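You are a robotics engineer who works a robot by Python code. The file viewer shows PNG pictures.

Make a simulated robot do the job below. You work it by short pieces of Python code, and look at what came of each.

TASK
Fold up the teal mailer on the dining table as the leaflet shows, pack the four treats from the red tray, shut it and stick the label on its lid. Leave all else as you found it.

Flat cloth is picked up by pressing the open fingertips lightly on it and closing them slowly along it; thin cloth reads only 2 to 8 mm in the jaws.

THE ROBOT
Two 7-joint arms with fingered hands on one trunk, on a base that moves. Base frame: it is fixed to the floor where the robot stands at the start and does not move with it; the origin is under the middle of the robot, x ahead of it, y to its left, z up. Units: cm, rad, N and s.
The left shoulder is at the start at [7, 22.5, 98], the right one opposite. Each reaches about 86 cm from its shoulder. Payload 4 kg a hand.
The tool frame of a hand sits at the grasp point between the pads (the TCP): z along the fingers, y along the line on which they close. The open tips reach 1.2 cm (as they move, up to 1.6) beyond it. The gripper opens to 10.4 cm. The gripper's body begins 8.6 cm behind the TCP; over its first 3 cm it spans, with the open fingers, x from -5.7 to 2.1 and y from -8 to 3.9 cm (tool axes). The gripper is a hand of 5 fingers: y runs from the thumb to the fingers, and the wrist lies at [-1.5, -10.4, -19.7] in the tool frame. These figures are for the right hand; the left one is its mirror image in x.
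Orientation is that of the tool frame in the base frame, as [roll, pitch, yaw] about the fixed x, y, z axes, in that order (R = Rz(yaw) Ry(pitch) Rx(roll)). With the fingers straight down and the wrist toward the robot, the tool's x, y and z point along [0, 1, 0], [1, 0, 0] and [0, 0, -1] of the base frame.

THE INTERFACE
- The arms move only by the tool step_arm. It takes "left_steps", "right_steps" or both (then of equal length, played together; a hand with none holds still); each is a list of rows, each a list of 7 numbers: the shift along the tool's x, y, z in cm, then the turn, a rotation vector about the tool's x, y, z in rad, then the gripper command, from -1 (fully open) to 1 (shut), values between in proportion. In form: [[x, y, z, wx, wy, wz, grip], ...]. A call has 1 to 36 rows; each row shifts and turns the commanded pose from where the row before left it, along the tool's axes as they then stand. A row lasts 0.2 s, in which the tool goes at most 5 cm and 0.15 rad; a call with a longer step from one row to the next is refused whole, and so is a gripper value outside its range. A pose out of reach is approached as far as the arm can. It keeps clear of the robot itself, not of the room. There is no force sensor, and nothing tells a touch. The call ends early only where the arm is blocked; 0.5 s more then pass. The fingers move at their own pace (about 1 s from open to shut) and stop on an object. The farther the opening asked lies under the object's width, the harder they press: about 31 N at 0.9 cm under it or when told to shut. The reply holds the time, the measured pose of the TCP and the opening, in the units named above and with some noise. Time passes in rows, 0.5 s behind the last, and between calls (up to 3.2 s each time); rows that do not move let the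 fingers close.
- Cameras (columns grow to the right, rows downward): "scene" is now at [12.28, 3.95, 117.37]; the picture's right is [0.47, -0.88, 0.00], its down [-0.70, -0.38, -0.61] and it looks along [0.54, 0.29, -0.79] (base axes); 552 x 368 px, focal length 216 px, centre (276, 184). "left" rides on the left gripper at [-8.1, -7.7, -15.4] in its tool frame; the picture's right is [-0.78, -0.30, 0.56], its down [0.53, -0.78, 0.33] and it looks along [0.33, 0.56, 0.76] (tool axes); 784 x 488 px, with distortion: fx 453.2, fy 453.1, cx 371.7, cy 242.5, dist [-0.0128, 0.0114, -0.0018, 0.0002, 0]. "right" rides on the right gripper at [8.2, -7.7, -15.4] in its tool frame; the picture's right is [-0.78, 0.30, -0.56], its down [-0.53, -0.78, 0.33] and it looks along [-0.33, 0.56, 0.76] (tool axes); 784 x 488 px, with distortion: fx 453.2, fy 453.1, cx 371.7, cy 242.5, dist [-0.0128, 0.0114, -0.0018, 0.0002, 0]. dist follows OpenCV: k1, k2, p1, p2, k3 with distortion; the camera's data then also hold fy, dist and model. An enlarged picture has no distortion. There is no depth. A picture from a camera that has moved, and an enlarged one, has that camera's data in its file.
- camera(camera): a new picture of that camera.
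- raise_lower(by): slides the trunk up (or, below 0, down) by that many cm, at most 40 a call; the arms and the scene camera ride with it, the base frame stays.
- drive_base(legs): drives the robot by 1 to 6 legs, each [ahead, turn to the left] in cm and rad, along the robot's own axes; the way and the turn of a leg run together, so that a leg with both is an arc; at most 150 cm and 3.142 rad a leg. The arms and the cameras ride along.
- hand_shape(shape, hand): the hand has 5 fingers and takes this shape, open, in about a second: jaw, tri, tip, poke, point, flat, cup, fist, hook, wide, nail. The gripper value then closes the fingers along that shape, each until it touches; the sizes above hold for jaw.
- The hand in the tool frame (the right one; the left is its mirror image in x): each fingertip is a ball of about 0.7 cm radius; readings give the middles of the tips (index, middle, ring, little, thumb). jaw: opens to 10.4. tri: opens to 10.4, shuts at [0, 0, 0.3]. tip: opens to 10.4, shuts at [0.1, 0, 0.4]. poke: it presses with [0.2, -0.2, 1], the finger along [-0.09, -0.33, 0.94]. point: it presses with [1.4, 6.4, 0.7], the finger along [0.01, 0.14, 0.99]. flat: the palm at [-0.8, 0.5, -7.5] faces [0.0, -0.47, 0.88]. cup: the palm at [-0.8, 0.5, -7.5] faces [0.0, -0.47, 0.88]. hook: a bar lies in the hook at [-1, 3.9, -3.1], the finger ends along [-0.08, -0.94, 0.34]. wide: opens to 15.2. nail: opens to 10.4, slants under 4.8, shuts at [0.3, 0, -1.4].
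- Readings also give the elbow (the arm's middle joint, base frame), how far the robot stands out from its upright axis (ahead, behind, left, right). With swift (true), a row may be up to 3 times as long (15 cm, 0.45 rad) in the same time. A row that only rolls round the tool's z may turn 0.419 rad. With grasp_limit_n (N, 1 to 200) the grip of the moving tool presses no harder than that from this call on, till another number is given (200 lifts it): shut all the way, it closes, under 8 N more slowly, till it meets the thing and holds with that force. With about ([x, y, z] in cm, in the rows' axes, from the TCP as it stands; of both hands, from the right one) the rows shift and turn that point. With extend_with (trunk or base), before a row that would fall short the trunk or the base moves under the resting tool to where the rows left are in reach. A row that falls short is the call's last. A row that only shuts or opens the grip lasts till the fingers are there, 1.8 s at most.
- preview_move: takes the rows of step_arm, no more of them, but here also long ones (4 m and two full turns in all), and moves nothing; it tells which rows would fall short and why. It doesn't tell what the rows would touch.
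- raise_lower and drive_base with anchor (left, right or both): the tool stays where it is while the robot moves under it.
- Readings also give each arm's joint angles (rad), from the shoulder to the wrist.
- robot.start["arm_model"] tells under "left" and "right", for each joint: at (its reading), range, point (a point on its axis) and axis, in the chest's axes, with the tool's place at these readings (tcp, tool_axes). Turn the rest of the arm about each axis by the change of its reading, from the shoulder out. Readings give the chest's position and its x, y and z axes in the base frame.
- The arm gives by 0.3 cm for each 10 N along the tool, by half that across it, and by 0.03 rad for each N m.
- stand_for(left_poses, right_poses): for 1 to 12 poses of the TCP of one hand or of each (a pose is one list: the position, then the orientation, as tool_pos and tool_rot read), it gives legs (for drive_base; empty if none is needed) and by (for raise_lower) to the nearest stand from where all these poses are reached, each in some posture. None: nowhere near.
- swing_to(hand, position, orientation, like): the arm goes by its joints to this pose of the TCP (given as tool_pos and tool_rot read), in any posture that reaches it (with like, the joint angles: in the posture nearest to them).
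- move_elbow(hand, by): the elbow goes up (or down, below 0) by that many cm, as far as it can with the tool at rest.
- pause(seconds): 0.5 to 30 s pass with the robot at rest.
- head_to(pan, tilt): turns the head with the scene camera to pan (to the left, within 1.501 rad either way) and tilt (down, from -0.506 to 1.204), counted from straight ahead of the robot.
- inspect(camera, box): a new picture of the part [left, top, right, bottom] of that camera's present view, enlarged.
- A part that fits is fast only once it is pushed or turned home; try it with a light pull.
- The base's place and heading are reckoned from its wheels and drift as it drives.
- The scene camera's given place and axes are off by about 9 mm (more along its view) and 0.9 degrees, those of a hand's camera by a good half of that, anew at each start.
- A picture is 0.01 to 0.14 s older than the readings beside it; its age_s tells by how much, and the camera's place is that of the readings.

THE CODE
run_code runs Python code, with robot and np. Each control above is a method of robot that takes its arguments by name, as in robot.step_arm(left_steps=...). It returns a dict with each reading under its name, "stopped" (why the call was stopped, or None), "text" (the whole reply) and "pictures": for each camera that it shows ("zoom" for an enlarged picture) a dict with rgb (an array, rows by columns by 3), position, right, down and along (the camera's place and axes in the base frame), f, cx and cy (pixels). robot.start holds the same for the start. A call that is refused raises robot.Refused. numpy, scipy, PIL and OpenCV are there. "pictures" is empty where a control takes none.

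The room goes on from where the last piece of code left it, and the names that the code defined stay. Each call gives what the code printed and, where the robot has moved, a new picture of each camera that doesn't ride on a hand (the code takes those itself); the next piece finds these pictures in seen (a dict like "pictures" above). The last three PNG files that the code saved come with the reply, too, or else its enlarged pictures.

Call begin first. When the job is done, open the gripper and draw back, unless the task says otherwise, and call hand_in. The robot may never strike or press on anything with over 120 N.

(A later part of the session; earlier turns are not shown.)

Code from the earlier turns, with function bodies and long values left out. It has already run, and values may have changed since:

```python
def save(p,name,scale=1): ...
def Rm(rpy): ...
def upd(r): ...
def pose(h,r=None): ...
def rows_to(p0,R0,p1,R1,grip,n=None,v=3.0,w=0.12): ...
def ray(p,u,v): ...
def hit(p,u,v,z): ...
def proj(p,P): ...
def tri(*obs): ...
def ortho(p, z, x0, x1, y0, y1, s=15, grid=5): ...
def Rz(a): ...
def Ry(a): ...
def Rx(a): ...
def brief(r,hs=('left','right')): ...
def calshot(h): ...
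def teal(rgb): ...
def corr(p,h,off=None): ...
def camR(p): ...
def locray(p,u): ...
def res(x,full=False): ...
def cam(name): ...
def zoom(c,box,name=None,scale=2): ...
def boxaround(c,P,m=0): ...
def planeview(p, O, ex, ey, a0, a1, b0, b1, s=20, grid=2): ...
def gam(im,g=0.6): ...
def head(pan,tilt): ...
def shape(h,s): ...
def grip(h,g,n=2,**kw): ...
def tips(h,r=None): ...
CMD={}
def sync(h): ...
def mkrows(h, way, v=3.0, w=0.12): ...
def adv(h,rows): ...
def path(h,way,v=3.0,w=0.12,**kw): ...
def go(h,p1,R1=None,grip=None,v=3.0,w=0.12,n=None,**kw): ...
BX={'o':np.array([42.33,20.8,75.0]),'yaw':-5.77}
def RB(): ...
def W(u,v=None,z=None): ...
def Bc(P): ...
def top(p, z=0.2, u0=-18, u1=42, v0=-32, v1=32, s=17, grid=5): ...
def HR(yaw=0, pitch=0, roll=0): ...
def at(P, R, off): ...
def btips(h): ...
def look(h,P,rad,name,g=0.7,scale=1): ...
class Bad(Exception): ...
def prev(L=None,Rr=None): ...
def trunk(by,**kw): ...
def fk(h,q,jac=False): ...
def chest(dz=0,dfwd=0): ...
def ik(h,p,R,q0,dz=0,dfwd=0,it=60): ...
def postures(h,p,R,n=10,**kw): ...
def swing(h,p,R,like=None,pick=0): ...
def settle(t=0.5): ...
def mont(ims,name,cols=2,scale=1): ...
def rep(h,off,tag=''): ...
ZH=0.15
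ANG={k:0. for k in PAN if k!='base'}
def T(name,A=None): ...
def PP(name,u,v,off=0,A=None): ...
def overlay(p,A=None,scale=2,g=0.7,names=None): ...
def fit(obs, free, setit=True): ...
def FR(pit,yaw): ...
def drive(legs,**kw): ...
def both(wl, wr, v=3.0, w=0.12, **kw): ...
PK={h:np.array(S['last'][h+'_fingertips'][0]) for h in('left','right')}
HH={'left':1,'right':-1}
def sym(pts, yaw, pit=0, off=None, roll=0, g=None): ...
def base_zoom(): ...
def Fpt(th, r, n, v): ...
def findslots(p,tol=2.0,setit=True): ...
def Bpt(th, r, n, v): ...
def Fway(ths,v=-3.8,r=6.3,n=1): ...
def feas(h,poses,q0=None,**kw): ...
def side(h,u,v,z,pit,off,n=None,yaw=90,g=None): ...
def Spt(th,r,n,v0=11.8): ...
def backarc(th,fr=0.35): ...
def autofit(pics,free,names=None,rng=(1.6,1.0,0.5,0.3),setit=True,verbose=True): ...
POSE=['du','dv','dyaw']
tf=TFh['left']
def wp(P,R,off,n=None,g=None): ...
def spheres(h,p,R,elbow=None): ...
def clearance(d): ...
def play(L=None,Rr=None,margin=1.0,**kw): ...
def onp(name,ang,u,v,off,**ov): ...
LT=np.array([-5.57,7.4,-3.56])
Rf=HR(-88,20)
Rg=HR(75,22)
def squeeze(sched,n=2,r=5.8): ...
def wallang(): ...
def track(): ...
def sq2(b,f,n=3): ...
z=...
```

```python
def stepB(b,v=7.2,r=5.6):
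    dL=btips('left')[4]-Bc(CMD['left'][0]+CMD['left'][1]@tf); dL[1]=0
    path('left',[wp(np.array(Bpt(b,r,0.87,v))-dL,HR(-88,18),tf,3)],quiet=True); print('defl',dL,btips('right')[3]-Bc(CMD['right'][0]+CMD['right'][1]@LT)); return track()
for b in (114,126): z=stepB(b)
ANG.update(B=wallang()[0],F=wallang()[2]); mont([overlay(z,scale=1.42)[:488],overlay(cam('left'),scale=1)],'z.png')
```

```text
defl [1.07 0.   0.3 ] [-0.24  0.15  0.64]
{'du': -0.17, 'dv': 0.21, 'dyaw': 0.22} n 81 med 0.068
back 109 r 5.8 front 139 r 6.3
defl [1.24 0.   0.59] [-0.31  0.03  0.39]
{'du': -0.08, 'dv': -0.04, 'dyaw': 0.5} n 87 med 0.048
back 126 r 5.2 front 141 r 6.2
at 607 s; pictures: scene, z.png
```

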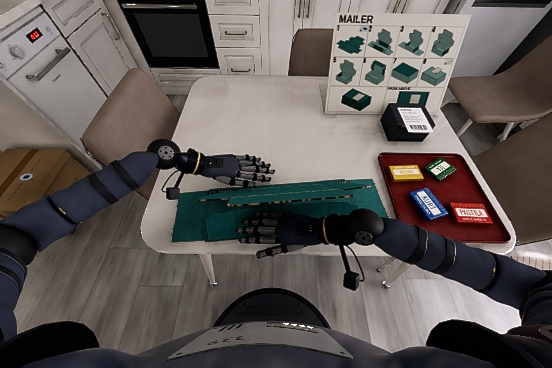

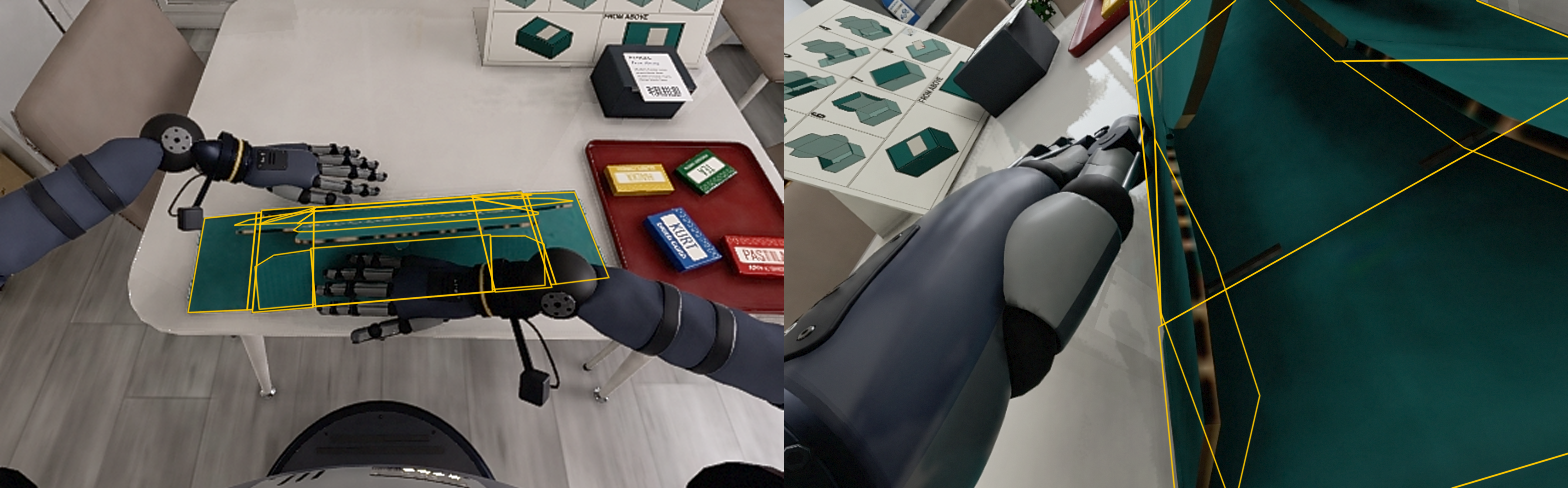

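```python
for b in (136,143): z=stepB(b,r=5.7)
ANG.update(B=wallang()[0],F=130); mont([overlay(z,scale=1.42)[:488],overlay(cam('left'),scale=1)],'z.png')
```

```text
defl [1.29 0.   0.24] [-0.27  0.06  0.37]
{'du': -0.0, 'dv': 0.02, 'dyaw': -0.09} n 85 med 0.044
back 134 r 5.8 front 141 r 6.2
defl [1.4  0.   0.48] [-0.17  0.04  0.39]
{'du': -0.06, 'dv': -0.05, 'dyaw': 0.11} n 78 med 0.042
back 138 r 6.0 front 142 r 6.3
at 611 s; pictures: scene, z.png
```

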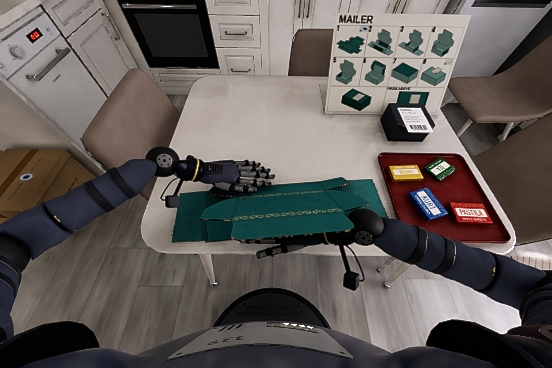

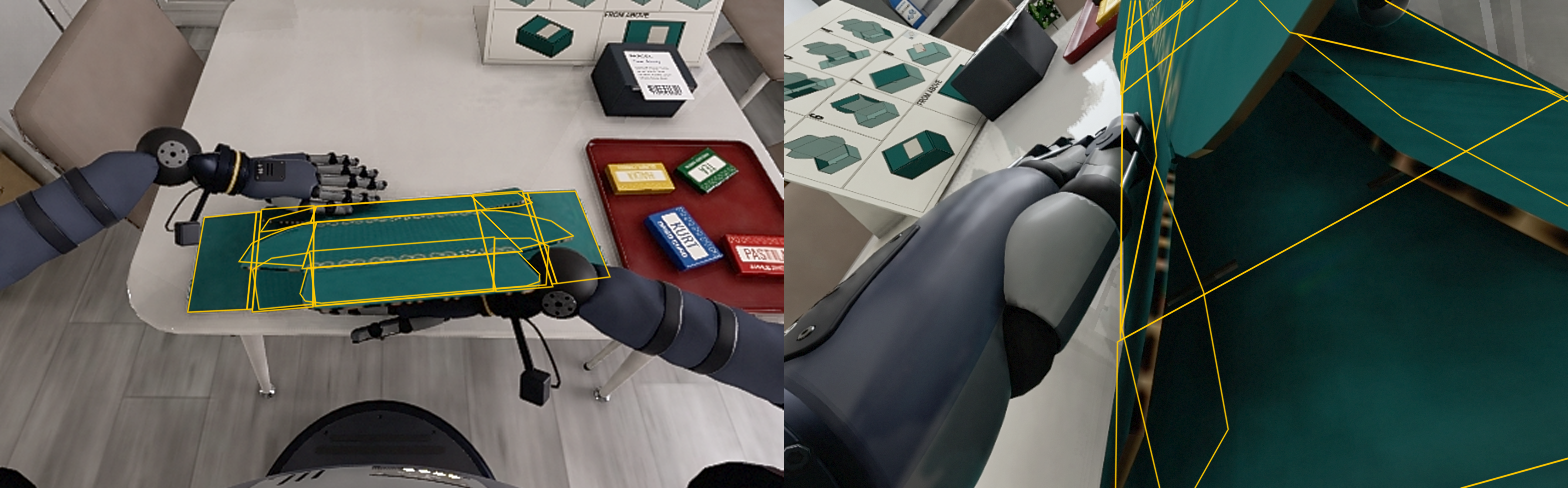

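```python
sched=[(135,135),(115,124),(98,108),(82,92),(62,72)]
both([wp(Bpt(b,5.7,0.87,7),HR(-88,20),tf,2) for b,f in sched],[wp(Fpt(f,5.6,0.87,6.3),HR(75,22),LT,2) for b,f in sched]); settle(1)
ANG.update(B=85,F=87,lid=0,eBL=0)
z=look('scene',[2,0,8],30,None); autofit(z,POSE,['iL','iR','oL','oR'],rng=(2,1.2,.6,.3)); pl=cam('left')
autofit([z,pl],['B','lid'],['B','lid','dL','dR','tuck','eBR'],rng=(3,2,1,.5,.3))
mont([overlay(z,scale=1.42)[:488],overlay(pl,scale=1)],'z.png'); print(BX)
```

```text
l [15.26 10.68 -1.35] err [ 0.06 -0.16  0.17] rot [-0.2  0.1  0.2] w 0.02 t 613.6
r [-17.08   2.35  -0.88] err [-0.06 -0.06 -0.01] rot [ 0.3 -0.1 -0. ] w 0.0 t 613.6
{'du': 0.14, 'dv': 0.03, 'dyaw': 0.37} n 100 med 0.054
{'B': 113.05, 'lid': -26.45} n 79 med 0.197
{'o': array([35.53, 19.04, 75.  ]), 'yaw': np.float64(0.9422377655537686)}
at 615 s; pictures: scene, z.png
```

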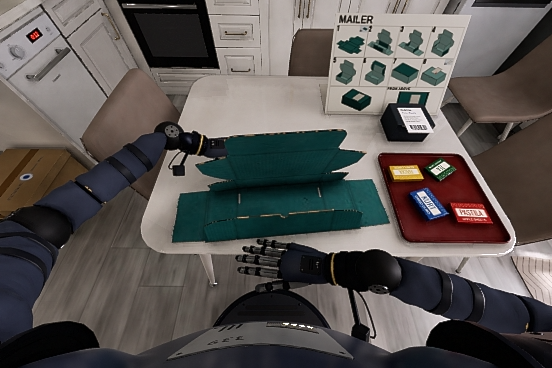

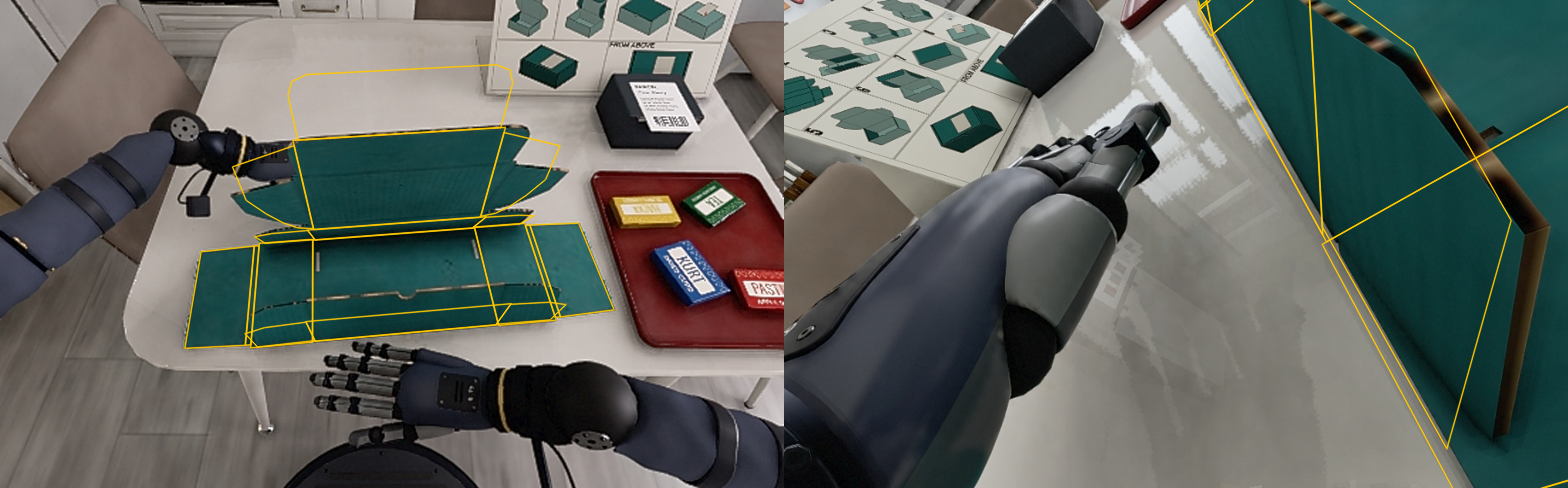

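```python
ANG.update(B=108,lid=0,F=103,eBL=5,eBR=0)
fit([(z,1.42,'F',-15.4,11.8,307,301),(z,1.42,'F',-15.4,-11.8,507,284),(z,1.42,'eFL',-13.6,19,254,311),(z,1.42,'eFR',-13.6,-19,562,290)],['F'])
fit([(pl,1,'eBL',13.85,19,1537-784,230),(pl,1,'eBL',15.1,16.5,1404-784,62),(pl,1,'eBL',8.4,19,1500-784,434),(z,1.42,'dL',27.6,17.9,232,193),(z,1.42,'dR',27.6,-17.9,562,168),(z,1.42,'tuck',38,8.5,305,137),(z,1.42,'eBR',13.85,-19,533,211)],['B','lid','eBL'])
save(overlay(z),'z.png')
```

```text
{'F': 108.0} res 5.1
{'B': 107.7, 'lid': -1.1, 'eBL': 6.6} res 21.4
at 615 s; pictures: z.png
```

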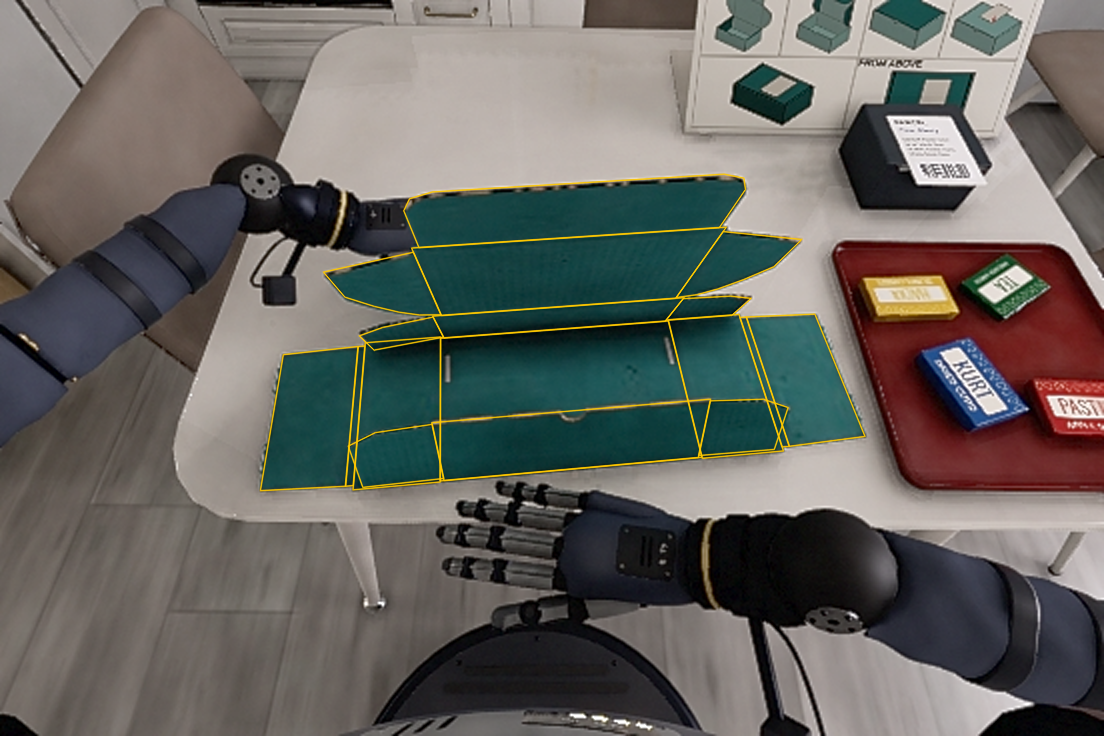

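```python
path('left',[wp([13,9,12],HR(-80,8),tf),wp([13,20,16],HR(-70,0),tf),wp([10,27,18],HR(-65,0),tf)],quiet=True)
go('right',CMD['right'][0]+RB()@[0,-3,3],quiet=True)
drive([[-8,0]]); trunk(6); head(0,0.95)
shape('left','poke'); shape('right','jaw'); grip('right',0.1)
z=look('scene',[2,0,8],30,None); autofit(z,POSE,['iL','iR','oL','oR'],rng=(2,1.2,.6,.3))
print(Bc(pose('right')[0]),Bc(chest()[0]),BX)
PF=np.array(Fpt(108,5.3,0,1))
wayR=[(W(-16,-2,12),HR(45,10)),(W(PF+[-1,0,7]),HR(0,-3)),(W(PF),HR(0,-3))]
feas('right',wayR)
```

```text
Traceback (most recent call last):
  File "code18", line 50, in go
    return path(h,[(p1,R1,grip,n)],v,w,**kw)
  File "code18", line 48, in path
    return play(L=rows,**kw) if h=='left' else play(Rr=rows,**kw)
                                               ~~~~^^^^^^^^^^^^^^
  File "code82", line 38, in play
    return _play(L=L,Rr=Rr,**kw)
  File "code27", line 16, in play
    if e: raise Bad('preview (chunk %d): %s'%(i,e))
          ^^^^^^^^^^^^^^^^^^^^^^^^^^^^^^^^^^^^^^^^^
Bad: preview (chunk 0): ['right hand would fall short: row 2 (row 2: joint 4 at its end (1 is at the shoulder); short by 1.1 cm and 0.0 rad; the last pose is in reach with the trunk moved by 5.0 cm; with extend_with the robot looks for a place from which the rows are in reach)']
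at 617 s; pictures: scene
```

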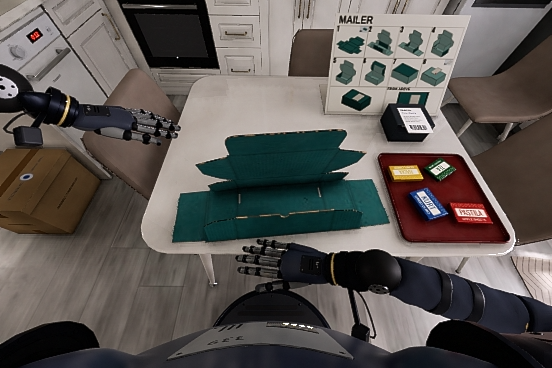

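```python
trunk(7); drive([[-8,0]]); head(0,0.95)
go('right',W(-14,-2,13),HR(50,10),quiet=True)
shape('left','poke'); shape('right','jaw'); grip('right',0.1)
z=look('scene',[2,0,8],30,None); autofit(z,POSE,['iL','iR','oL','oR'],rng=(2,1.2,.6,.3))
print(Bc(pose('right')[0]),Bc(chest()[0]),BX)
PF=np.array(Fpt(108,5.3,0,1))
wayR=[(W(PF+[-1,0,7]),HR(0,-3)),(W(PF),HR(0,-3))]
feas('right',wayR); print(prev(Rr=mkrows('right',wayR)))
```

```text
chest [-3.89, 24.91, 116.34] None
[-12.11, 25.86, -0.076] None
Traceback (most recent call last):
  File "code18", line 50, in go
    return path(h,[(p1,R1,grip,n)],v,w,**kw)
  File "code18", line 48, in path
    return play(L=rows,**kw) if h=='left' else play(Rr=rows,**kw)
                                               ~~~~^^^^^^^^^^^^^^
  File "code82", line 38, in play
    return _play(L=L,Rr=Rr,**kw)
  File "code27", line 16, in play
    if e: raise Bad('preview (chunk %d): %s'%(i,e))
          ^^^^^^^^^^^^^^^^^^^^^^^^^^^^^^^^^^^^^^^^^
Bad: preview (chunk 0): ['right hand would fall short: row 3 (row 3: joint 4 at its end (1 is at the shoulder); short by 1.8 cm and 0.07 rad; the last pose is in reach with the trunk moved by 5.0 cm; with extend_with the robot looks for a place from which the rows are in reach)']
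at 621 s; pictures: scene
```

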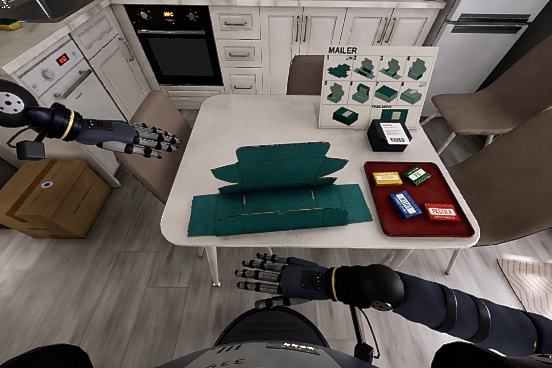

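```python
print(Bc(pose('right')[0]))
path('right',[(W(-15,2,8),None),(W(-11,1,12.5),HR(60,12))],quiet=True)
shape('left','poke'); shape('right','jaw'); grip('right',0.1)
z=look('scene',[2,0,8],30,None); autofit(z,POSE,['iL','iR','oL','oR'],rng=(2,1.2,.6,.3))
print(Bc(pose('right')[0]),Bc(chest()[0]),BX)
PF=np.array(Fpt(108,5.3,0,1))
wayR=[(W(PF+[-1,0,7]),HR(0,-3)),(W(PF),HR(0,-3))]
feas('right',wayR); print(prev(Rr=mkrows('right',wayR)))
```

```text
[-24.95   3.1    6.06]
{'du': -0.02, 'dv': -0.05, 'dyaw': -0.3} n 64 med 0.052
[-11.05   1.06  12.49] [-47.28   7.    41.5 ] {'o': array([35.51, 18.98, 75.  ]), 'yaw': np.float64(0.644204616589163)}
   r [ 1.15  0.47 -1.51  2.24  0.6  -1.72  1.57] err 0.0 margin 0.27 elbow [-15.61 -31.4   29.32]
   r [ 0.85  0.46 -1.41  2.12  0.33 -1.64  1.39] err 0.0 margin 0.36 elbow [-20.41 -30.92  21.62]
[]
at 628 s; pictures: scene, 1073_zoom.png
```

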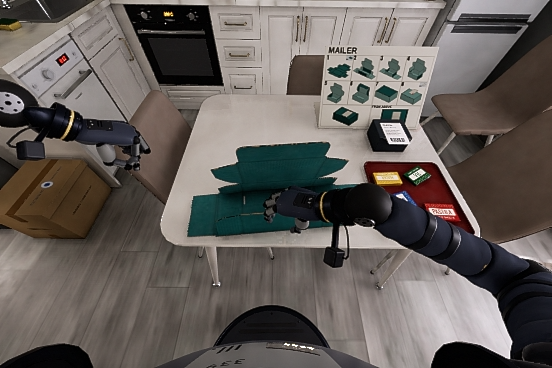

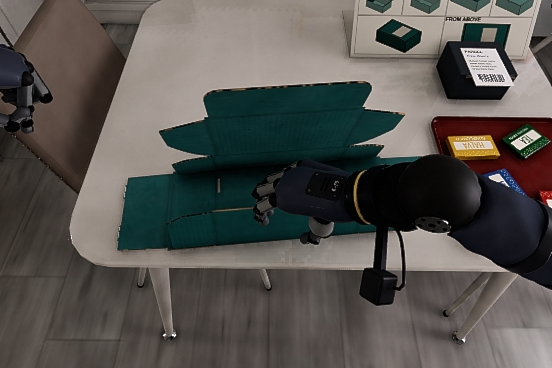

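```python
path('right',wayR,v=1.5)
path('right',[(None,None,0.6,2),(None,None,1,3)],grasp_limit_n=10); grip('right',1); print(btips('right'))
def carry(h,o,yaw,n=10):
    p,R=CMD[h]; pb=Bc(p); Rb=RB().T@R
    BX['o']=np.array([o[0],o[1],75.]); BX['yaw']=yaw
    go(h,W(pb),RB()@Rb,n=n)
carry('right',[39,22.5],-4.3)
z=look('scene',[2,0,8],30,None); autofit(z,POSE,['iL','iR','oL','oR'],rng=(2,1.2,.6,.3)); print(BX,btips('right')[[0,4]])
save(overlay(z),'z.png')
```

```text
r [-5.88  0.98  5.24] err [ 0.14 -0.02  0.05] rot [ 0.2  0.2 -0. ] w 4.67 t 631.3
r [-5.9   0.99  5.24] err [ 0.12 -0.01  0.05] rot [0.3 0.2 0.1] w 0.17 t 634.3
[[-5.28  1.63  4.92]
 [-5.37  0.04  4.89]
 [-5.48 -1.82  5.03]
 [-5.08 -3.1   6.52]
 [-6.72  1.02  5.  ]]
r [-6.14  0.88  5.13] err [-0.13 -0.12 -0.06] rot [ 0.1 -0.3  0.2] w 0.11 t 637.3
{'du': 1.94, 'dv': -1.52, 'dyaw': -4.38} n 69 med 0.205
{'o': array([40.82, 20.83, 75.  ]), 'yaw': np.float64(-8.675106653226571)} [[-7.67  2.29  4.71]
 [-9.07  1.75  4.88]]
at 637 s; pictures: scene, z.png
```

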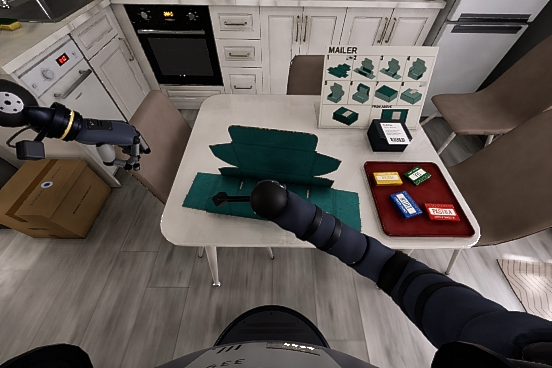

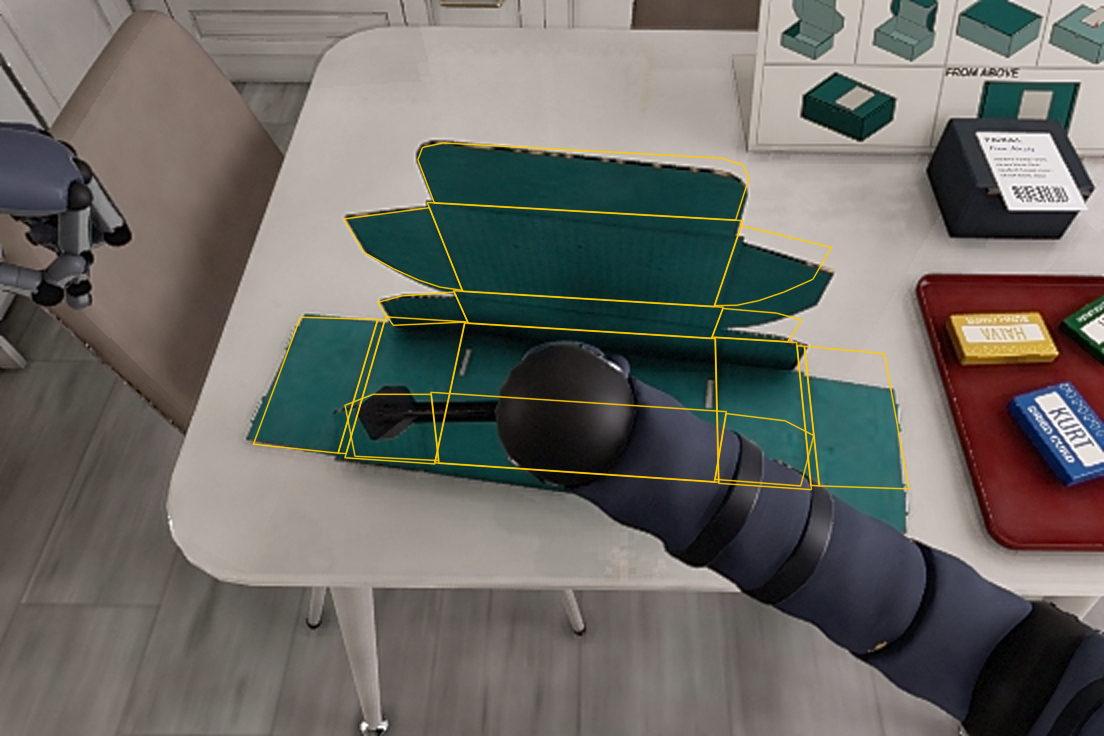

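```python
def commit():
    BX['o']=W(ANG.pop('du',0),ANG.pop('dv',0),0); BX['yaw']+=ANG.pop('dyaw',0)
fit([(z,2,'iR',7.2,-28.2,893,381),(z,2,'iL',7.2,28.2,303,317),(z,2,'iL',-7.05,28.2,248,441)],POSE); commit()
autofit(z,POSE,['iL','iR','oL','oR'],rng=(.8,.5,.3)); print(BX,btips('right'))
autofit(z,['B'],['B','lid','dL','dR','tuck','eBR'])
save(overlay(z),'z.png')
```

```text
{'du': -1.5, 'dv': 0.1, 'dyaw': -3.4} res 0.5
{'du': -0.41, 'dv': 0.13, 'dyaw': -1.47} n 76 med 0.048
{'o': array([38.94, 21.38, 75.  ]), 'yaw': np.float64(-13.522452629760076)} [[-5.88  1.54  4.71]
 [-5.74  0.13  4.78]
 [-5.71 -1.67  5.13]
 [-5.06 -2.98  6.36]
 [-7.23  0.88  4.88]]
{'B': 105.55} n 105 med 0.124
at 637 s; pictures: z.png
```

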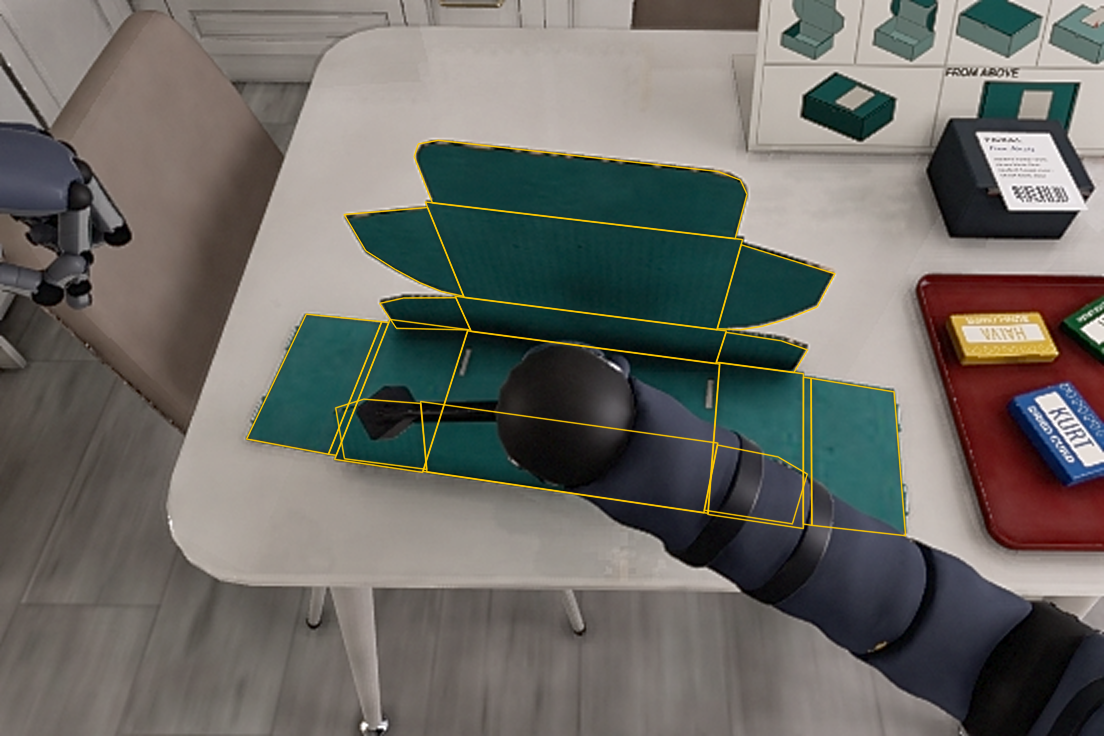

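```python
grip('right',1,grasp_limit_n=25)
carry('right',[39,22.3],-4.3)
def locate(rng=(3,2,1,.5,.3),names=['iL','iR','oL','oR']):
    z=look('scene',[2,0,8],31,None); autofit(z,POSE,names,rng=rng); return z
z=locate(); print(BX,btips('right')[[0,4]])
save(overlay(z),'z.png')
```

```text
r [-6.34  1.2   5.17] err [-0.04  0.07 -0.02] rot [ 0.1  0.  -0.2] w 0.0 t 640.4
{'du': 0.06, 'dv': -0.03, 'dyaw': -3.42} n 78 med 0.057
{'o': array([39.06, 22.26, 75.  ]), 'yaw': np.float64(-7.717433760220347)} [[-6.04  1.39  4.74]
 [-7.05  0.83  4.89]]
at 640 s; pictures: scene, z.png
```

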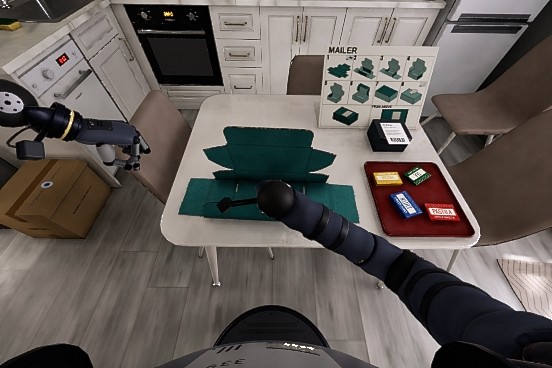

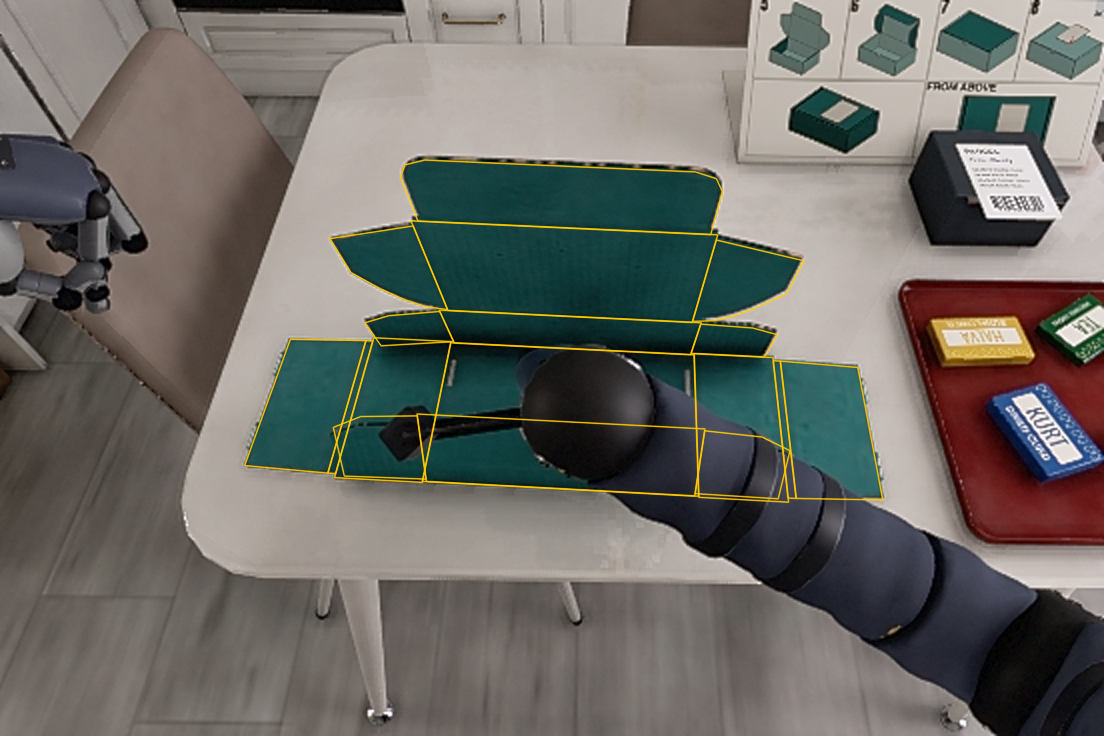

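```python
carry('right',[39,22.3],-4.0,n=5); z=locate()
Rq=HR(-65,20); pk=PK['left']
def backpush(th0,th1):
    way=[wp(np.array(Bpt(th0+12,29,-0.87,7.5))+[0,4,5],Rq,pk),wp(Bpt(th0+6,29,-0.87,7.5),Rq,pk)]+[wp(Bpt(t,29,-0.87,7.5),Rq,pk,1) for t in np.linspace(th0+2,th1,8)]
    path('left',way,quiet=True); settle(1)
    path('left',[wp(Bpt(t,29,-0.87,7.5),Rq,pk,1) for t in np.linspace(th1+4,th0+6,7)]+[wp(np.array(Bpt(th0+8,29,-0.87,7.5))+[0,20,2],Rq,pk)],quiet=True); settle(1)
go('left',W(-3,26,30),Rq,quiet=True)
backpush(106,74)
ANG['B']=92; z=locate((1,.5,.3)); autofit(z,['B'],['B','lid','dL','dR','tuck','eBR'],rng=(4,2,1,.5,.3)); save(overlay(z),'z.png')
```

```text
r [-6.57  0.82  5.25] err [-0.15  0.05  0.06] rot [ 0.3  0.1 -0.1] w 0.0 t 641.7
{'du': 0.11, 'dv': -0.48, 'dyaw': -3.08} n 78 med 0.056
{'du': -0.09, 'dv': 0.28, 'dyaw': 3.0} n 78 med 0.06
{'B': 89.41} n 112 med 0.105
at 652 s; pictures: scene, z.png
```

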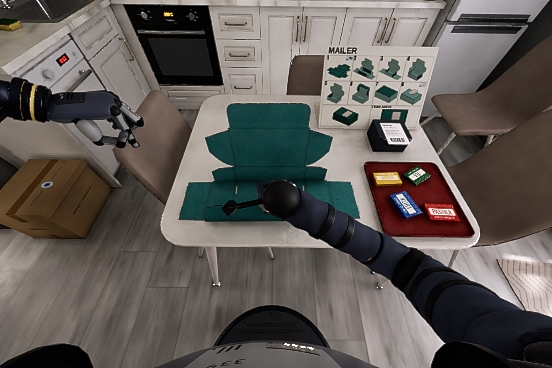

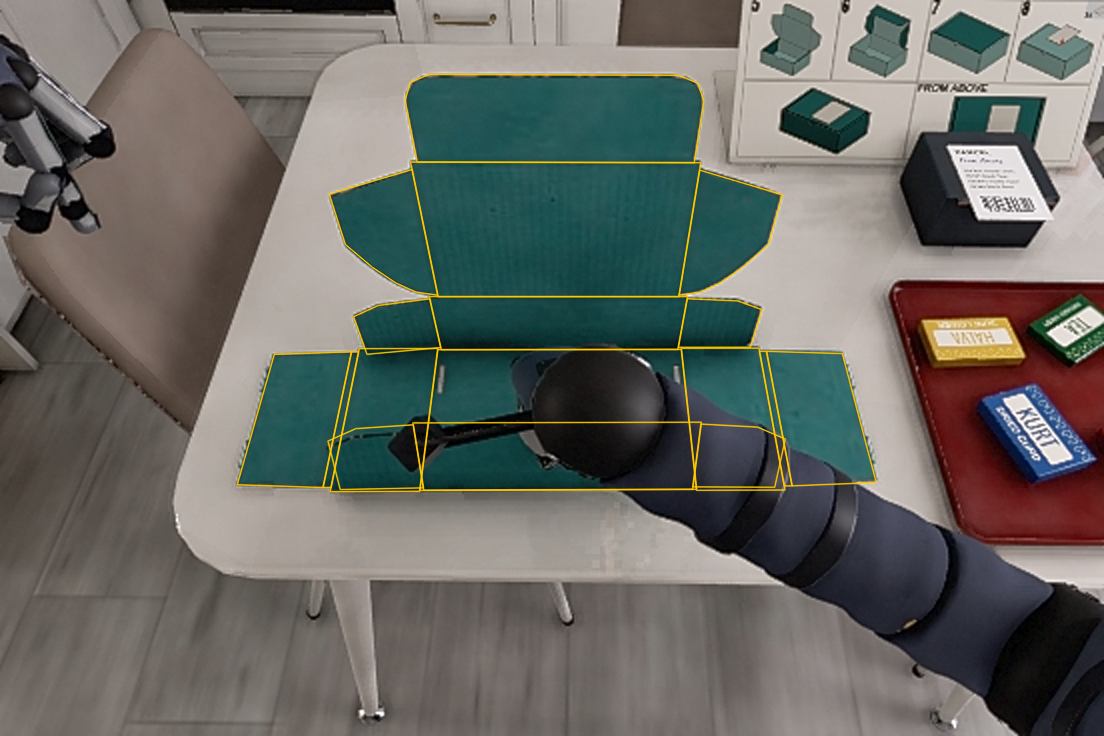

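```python
shape('left','jaw')
Rs=HR(-45)
path('left',[(W(-1,27,18),Rs,-0.3),(W(0,23.8,3),Rs)],quiet=True); go('left',W(0,23.8,0.7),v=0.8)
t=btips('right')[[0,4]].mean(0); th0=np.degrees(np.arctan2(t[2]-ZH,-7.65-t[0])); print(t,th0)
p0,Rr0=CMD['right']; P0=Bc(p0)
def frontarc(d):
    c=np.array([-7.65,0,ZH]); return (W(c+Ry(-d)@(P0-c)),RB()@Ry(-d*0.7)@RB().T@Rr0,None,1)
path('right',[frontarc(d) for d in np.linspace(3,th0-79,6)]); settle(1); print(btips('right')[[0,4]])
path('right',[frontarc(th0-88)],quiet=True); grip('right',0.1)
path('right',[(CMD['right'][0]+[0,0,7],None),(W(-3,-18,15),HR(50,0))],quiet=True)
ANG['F']=90; z=locate((1,.5,.3)); save(overlay(z),'z.png')
```

```text
l [ 0.09 23.73  1.4 ] err [ 0.09 -0.07  0.7 ] rot [-0.2 -0.3 -0.2] w 6.7 t 656.7
[-6.76  1.25  4.7 ] 101.04834545129422
r [-8.47  1.1   5.33] err [-0.04  0.13  0.06] rot [ 0.1  0.1 -0.3] w 0.0 t 658.4
[[-7.97  1.89  4.98]
 [-9.09  1.05  4.87]]
{'du': -0.04, 'dv': 0.02, 'dyaw': 0.47} n 60 med 0.038
at 666 s; pictures: scene, z.png
```

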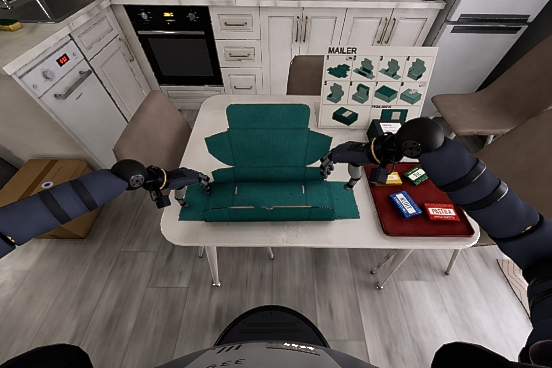

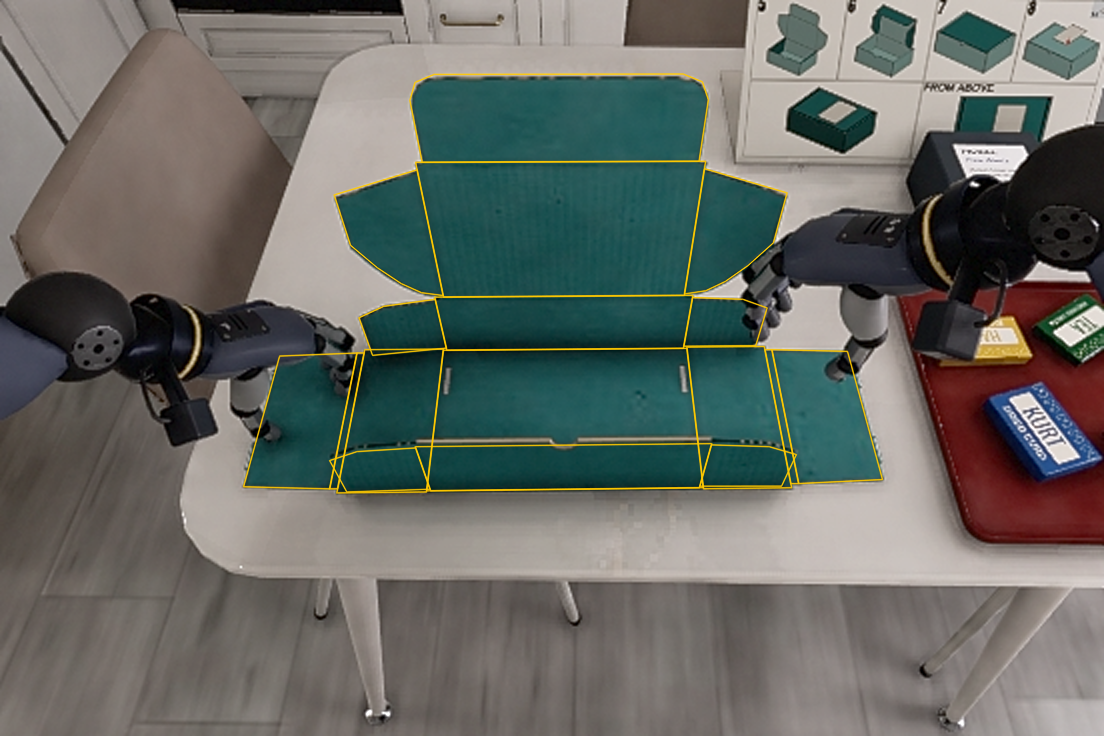

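```python
def fitF(z,sc,a,b): fit([(z,sc,'F',-15.4,11.8,*a),(z,sc,'F',-15.4,-11.8,*b)],['F'])
fitF(z,2,(415,441),(712,438))
shape('right','poke'); Rq=HR(80); pr=PK['right']
path('right',[wp([-4.5,-2,12],Rq,pr),wp(Fpt(103,6.6,-0.87,2.5),Rq,pr)]+[wp(Fpt(t,6.6,-0.87,2.5),Rq,pr,1) for t in (94,87,80,75,72)],quiet=True); settle(1)
path('right',[wp(Fpt(100,6.6,-0.87,2.5),Rq,pr,3),wp([-4,0,12],Rq,pr),wp([-3,-20,14],Rq,pr)],quiet=True); settle(1)
ANG['F']=88; z=locate((1,.5,.3)); z=look('scene',[-7,0,4],17,None); save(overlay(z),'z.png')
```

```text
{'F': 93.5} res 0.7
{'du': -0.05, 'dv': 0.0, 'dyaw': -0.11} n 62 med 0.049
at 676 s; pictures: scene, z.png
```

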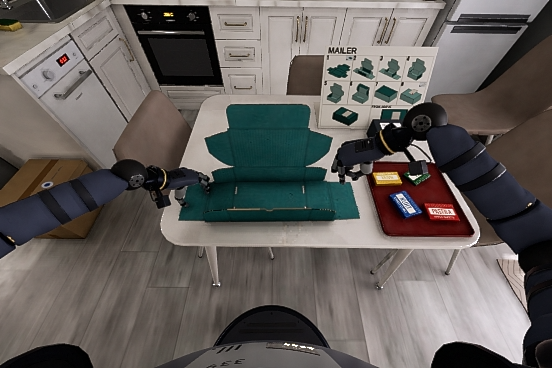

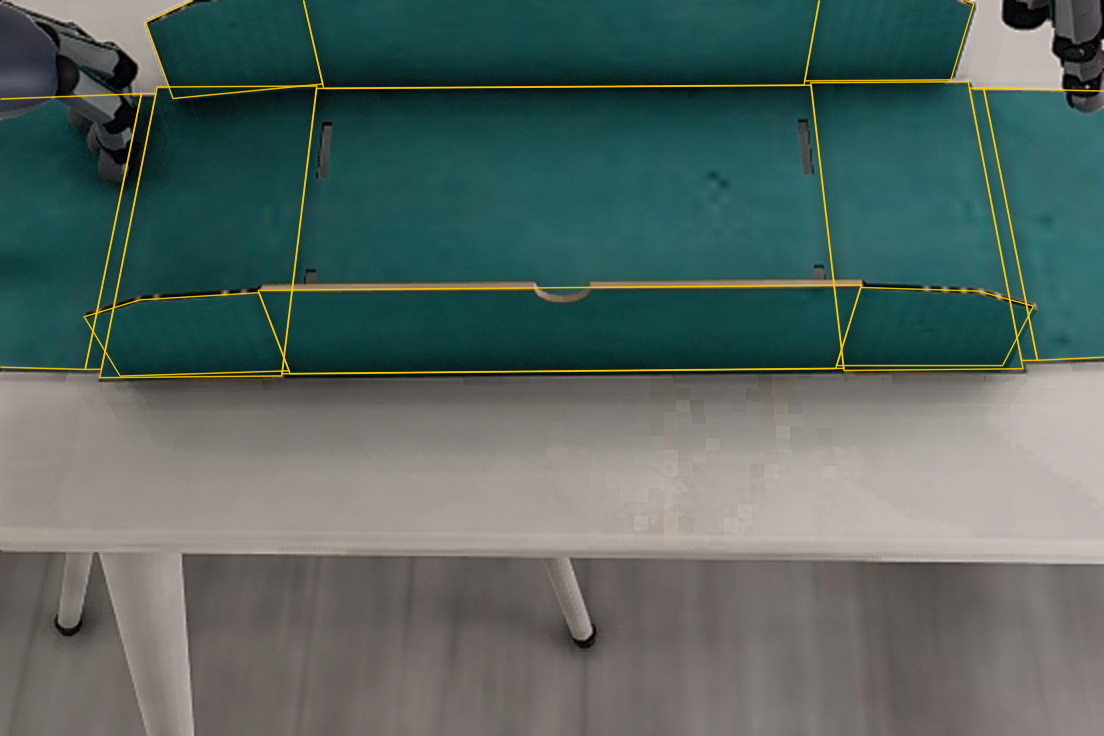

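```python
ANG.update(F=89,B=89.4,lid=0,eFL=0,eFR=0,eBR=0,eBL=6)
def holdbase(h,v=3,press=0.7):
    s=HH[h]; R=HR(-s*88)
    path(h,[(W(-0.8,s*max(20,abs(Bc(CMD[h][0])[1])),12),R,-0.4),(W(-0.8,s*v,12),R),(W(-0.8,s*v,3),R)],quiet=True); go(h,W(-0.8,s*v,press),v=0.8,quiet=True)
go('left',CMD['left'][0]+[0,0,3],quiet=True); holdbase('left')
def earpt(h,which,a,d=5.6,z=5.4):
    s=HH[h]; k=1 if which=='F' else -1; u0=-7.65 if which=='F' else 7.75; a=np.radians(a)
    return [u0+k*(d*np.sin(a)-0.87*np.cos(a)), s*(11.8+d*np.cos(a)+0.87*np.sin(a)), z]
def foldear(h,which,amax=124,a0=-8):
    s=HH[h]; o=PK[h]; R=HR(-s*90,20) if which=='F' else HR(-s*60,45)
    P=np.array(earpt(h,which,a0-5))
    if which=='F': way=[wp([-4,s*20,12],R,o),wp(P+[0,0,5.5],R,o),wp(P,R,o)]
    else: way=[wp([3,s*23,10],R,o),wp([P[0]+0.5,s*22,6],R,o),wp(P+[0.5,0,0],R,o)]
    path(h,way,quiet=True)
    path(h,[wp(earpt(h,which,a),R,o,1) for a in np.r_[np.arange(a0,amax-5,11),amax]],quiet=True); settle(1)
    z1=look('scene',[0,s*12,4],13,None)
    path(h,[wp(earpt(h,which,a),R,o,1) for a in (108,92,76,60)]+[wp(np.array(earpt(h,which,60))+[0,s*4,3],R,o),wp([-2,s*24,12],R,o)],quiet=True); settle(1)
    z2=look('scene',[0,s*12,4],13,None); return z1,z2
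z1,z2=foldear('right','B')
locate((1,.5,.3)); mont([overlay(z1,dict(ANG,eBR=124),1.5),overlay(z2,dict(ANG,eBR=90),1.5)],'z.png')
```

```text
{'du': 3.11, 'dv': -3.89, 'dyaw': -16.61} n 13 med 0.066
at 693 s; pictures: scene, z.png
```

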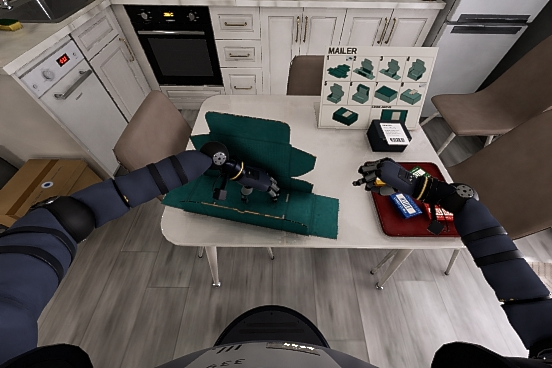

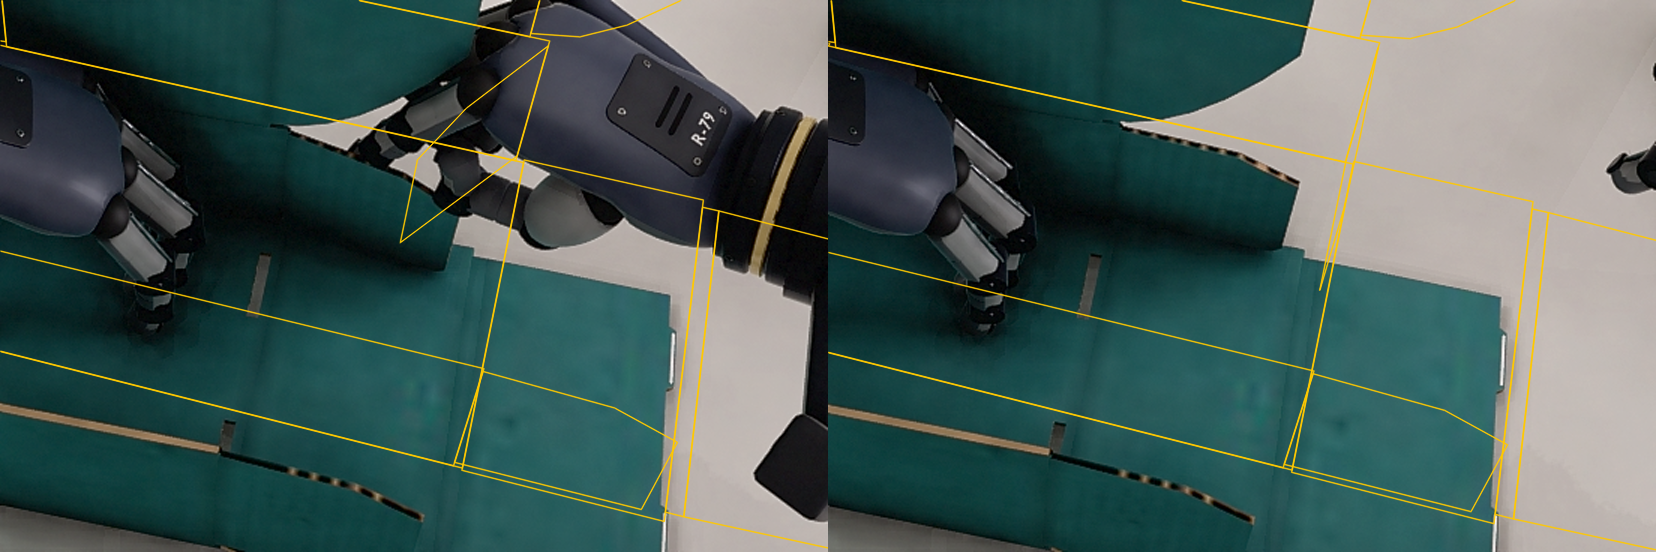

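```python
go('left',CMD['left'][0]+[0,0,12],quiet=True)
BX.update(o=np.array([37.5,26.,75]),yaw=-15)
z=look('scene',[2,0,8],33,None); save(overlay(z),'z.png')
```

```text
at 694 s; pictures: scene, z.png
```

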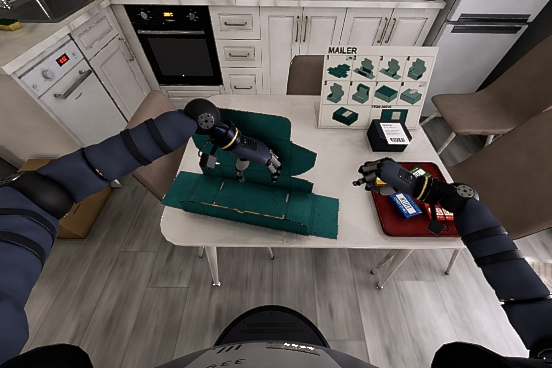

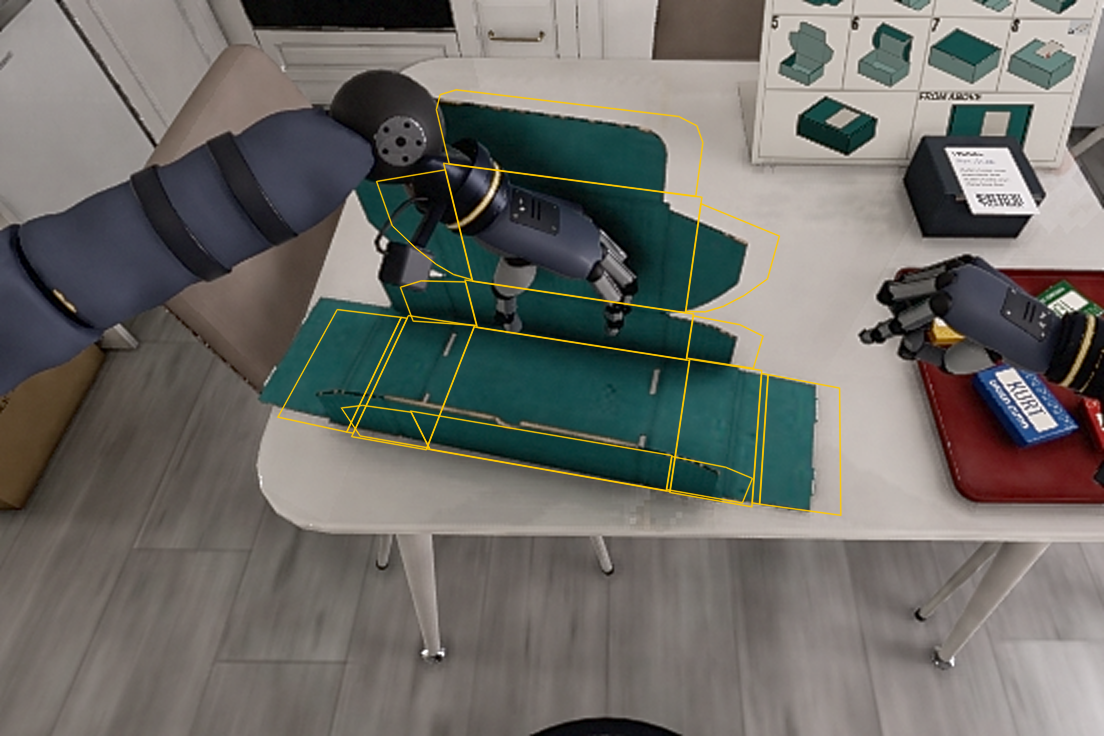

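```python
fit([(z,2,'iR',7.2,-28.2,815,383),(z,2,'iR',-7.05,-28.2,809,510),(z,2,'iL',7.2,28.2,320,298),(z,2,'iL',-7.05,28.2,260,401)],POSE); commit()
go('left',W(-6,18,20),HR(-70),quiet=True)
z=locate((.8,.5,.3)); print(BX)
autofit(z,['B'],['B','lid','dL','dR','tuck'],rng=(3,2,1,.5,.3)); save(overlay(z),'z.png')
```

```text
{'du': 0.7, 'dv': 2.7, 'dyaw': -1.3} res 1.0
{'du': -0.06, 'dv': 0.0, 'dyaw': -0.32} n 68 med 0.067
{'o': array([38.78, 28.42, 75.  ]), 'yaw': np.float64(-16.621215401910554)}
{'B': 93.28} n 96 med 0.086
at 696 s; pictures: scene, z.png
```

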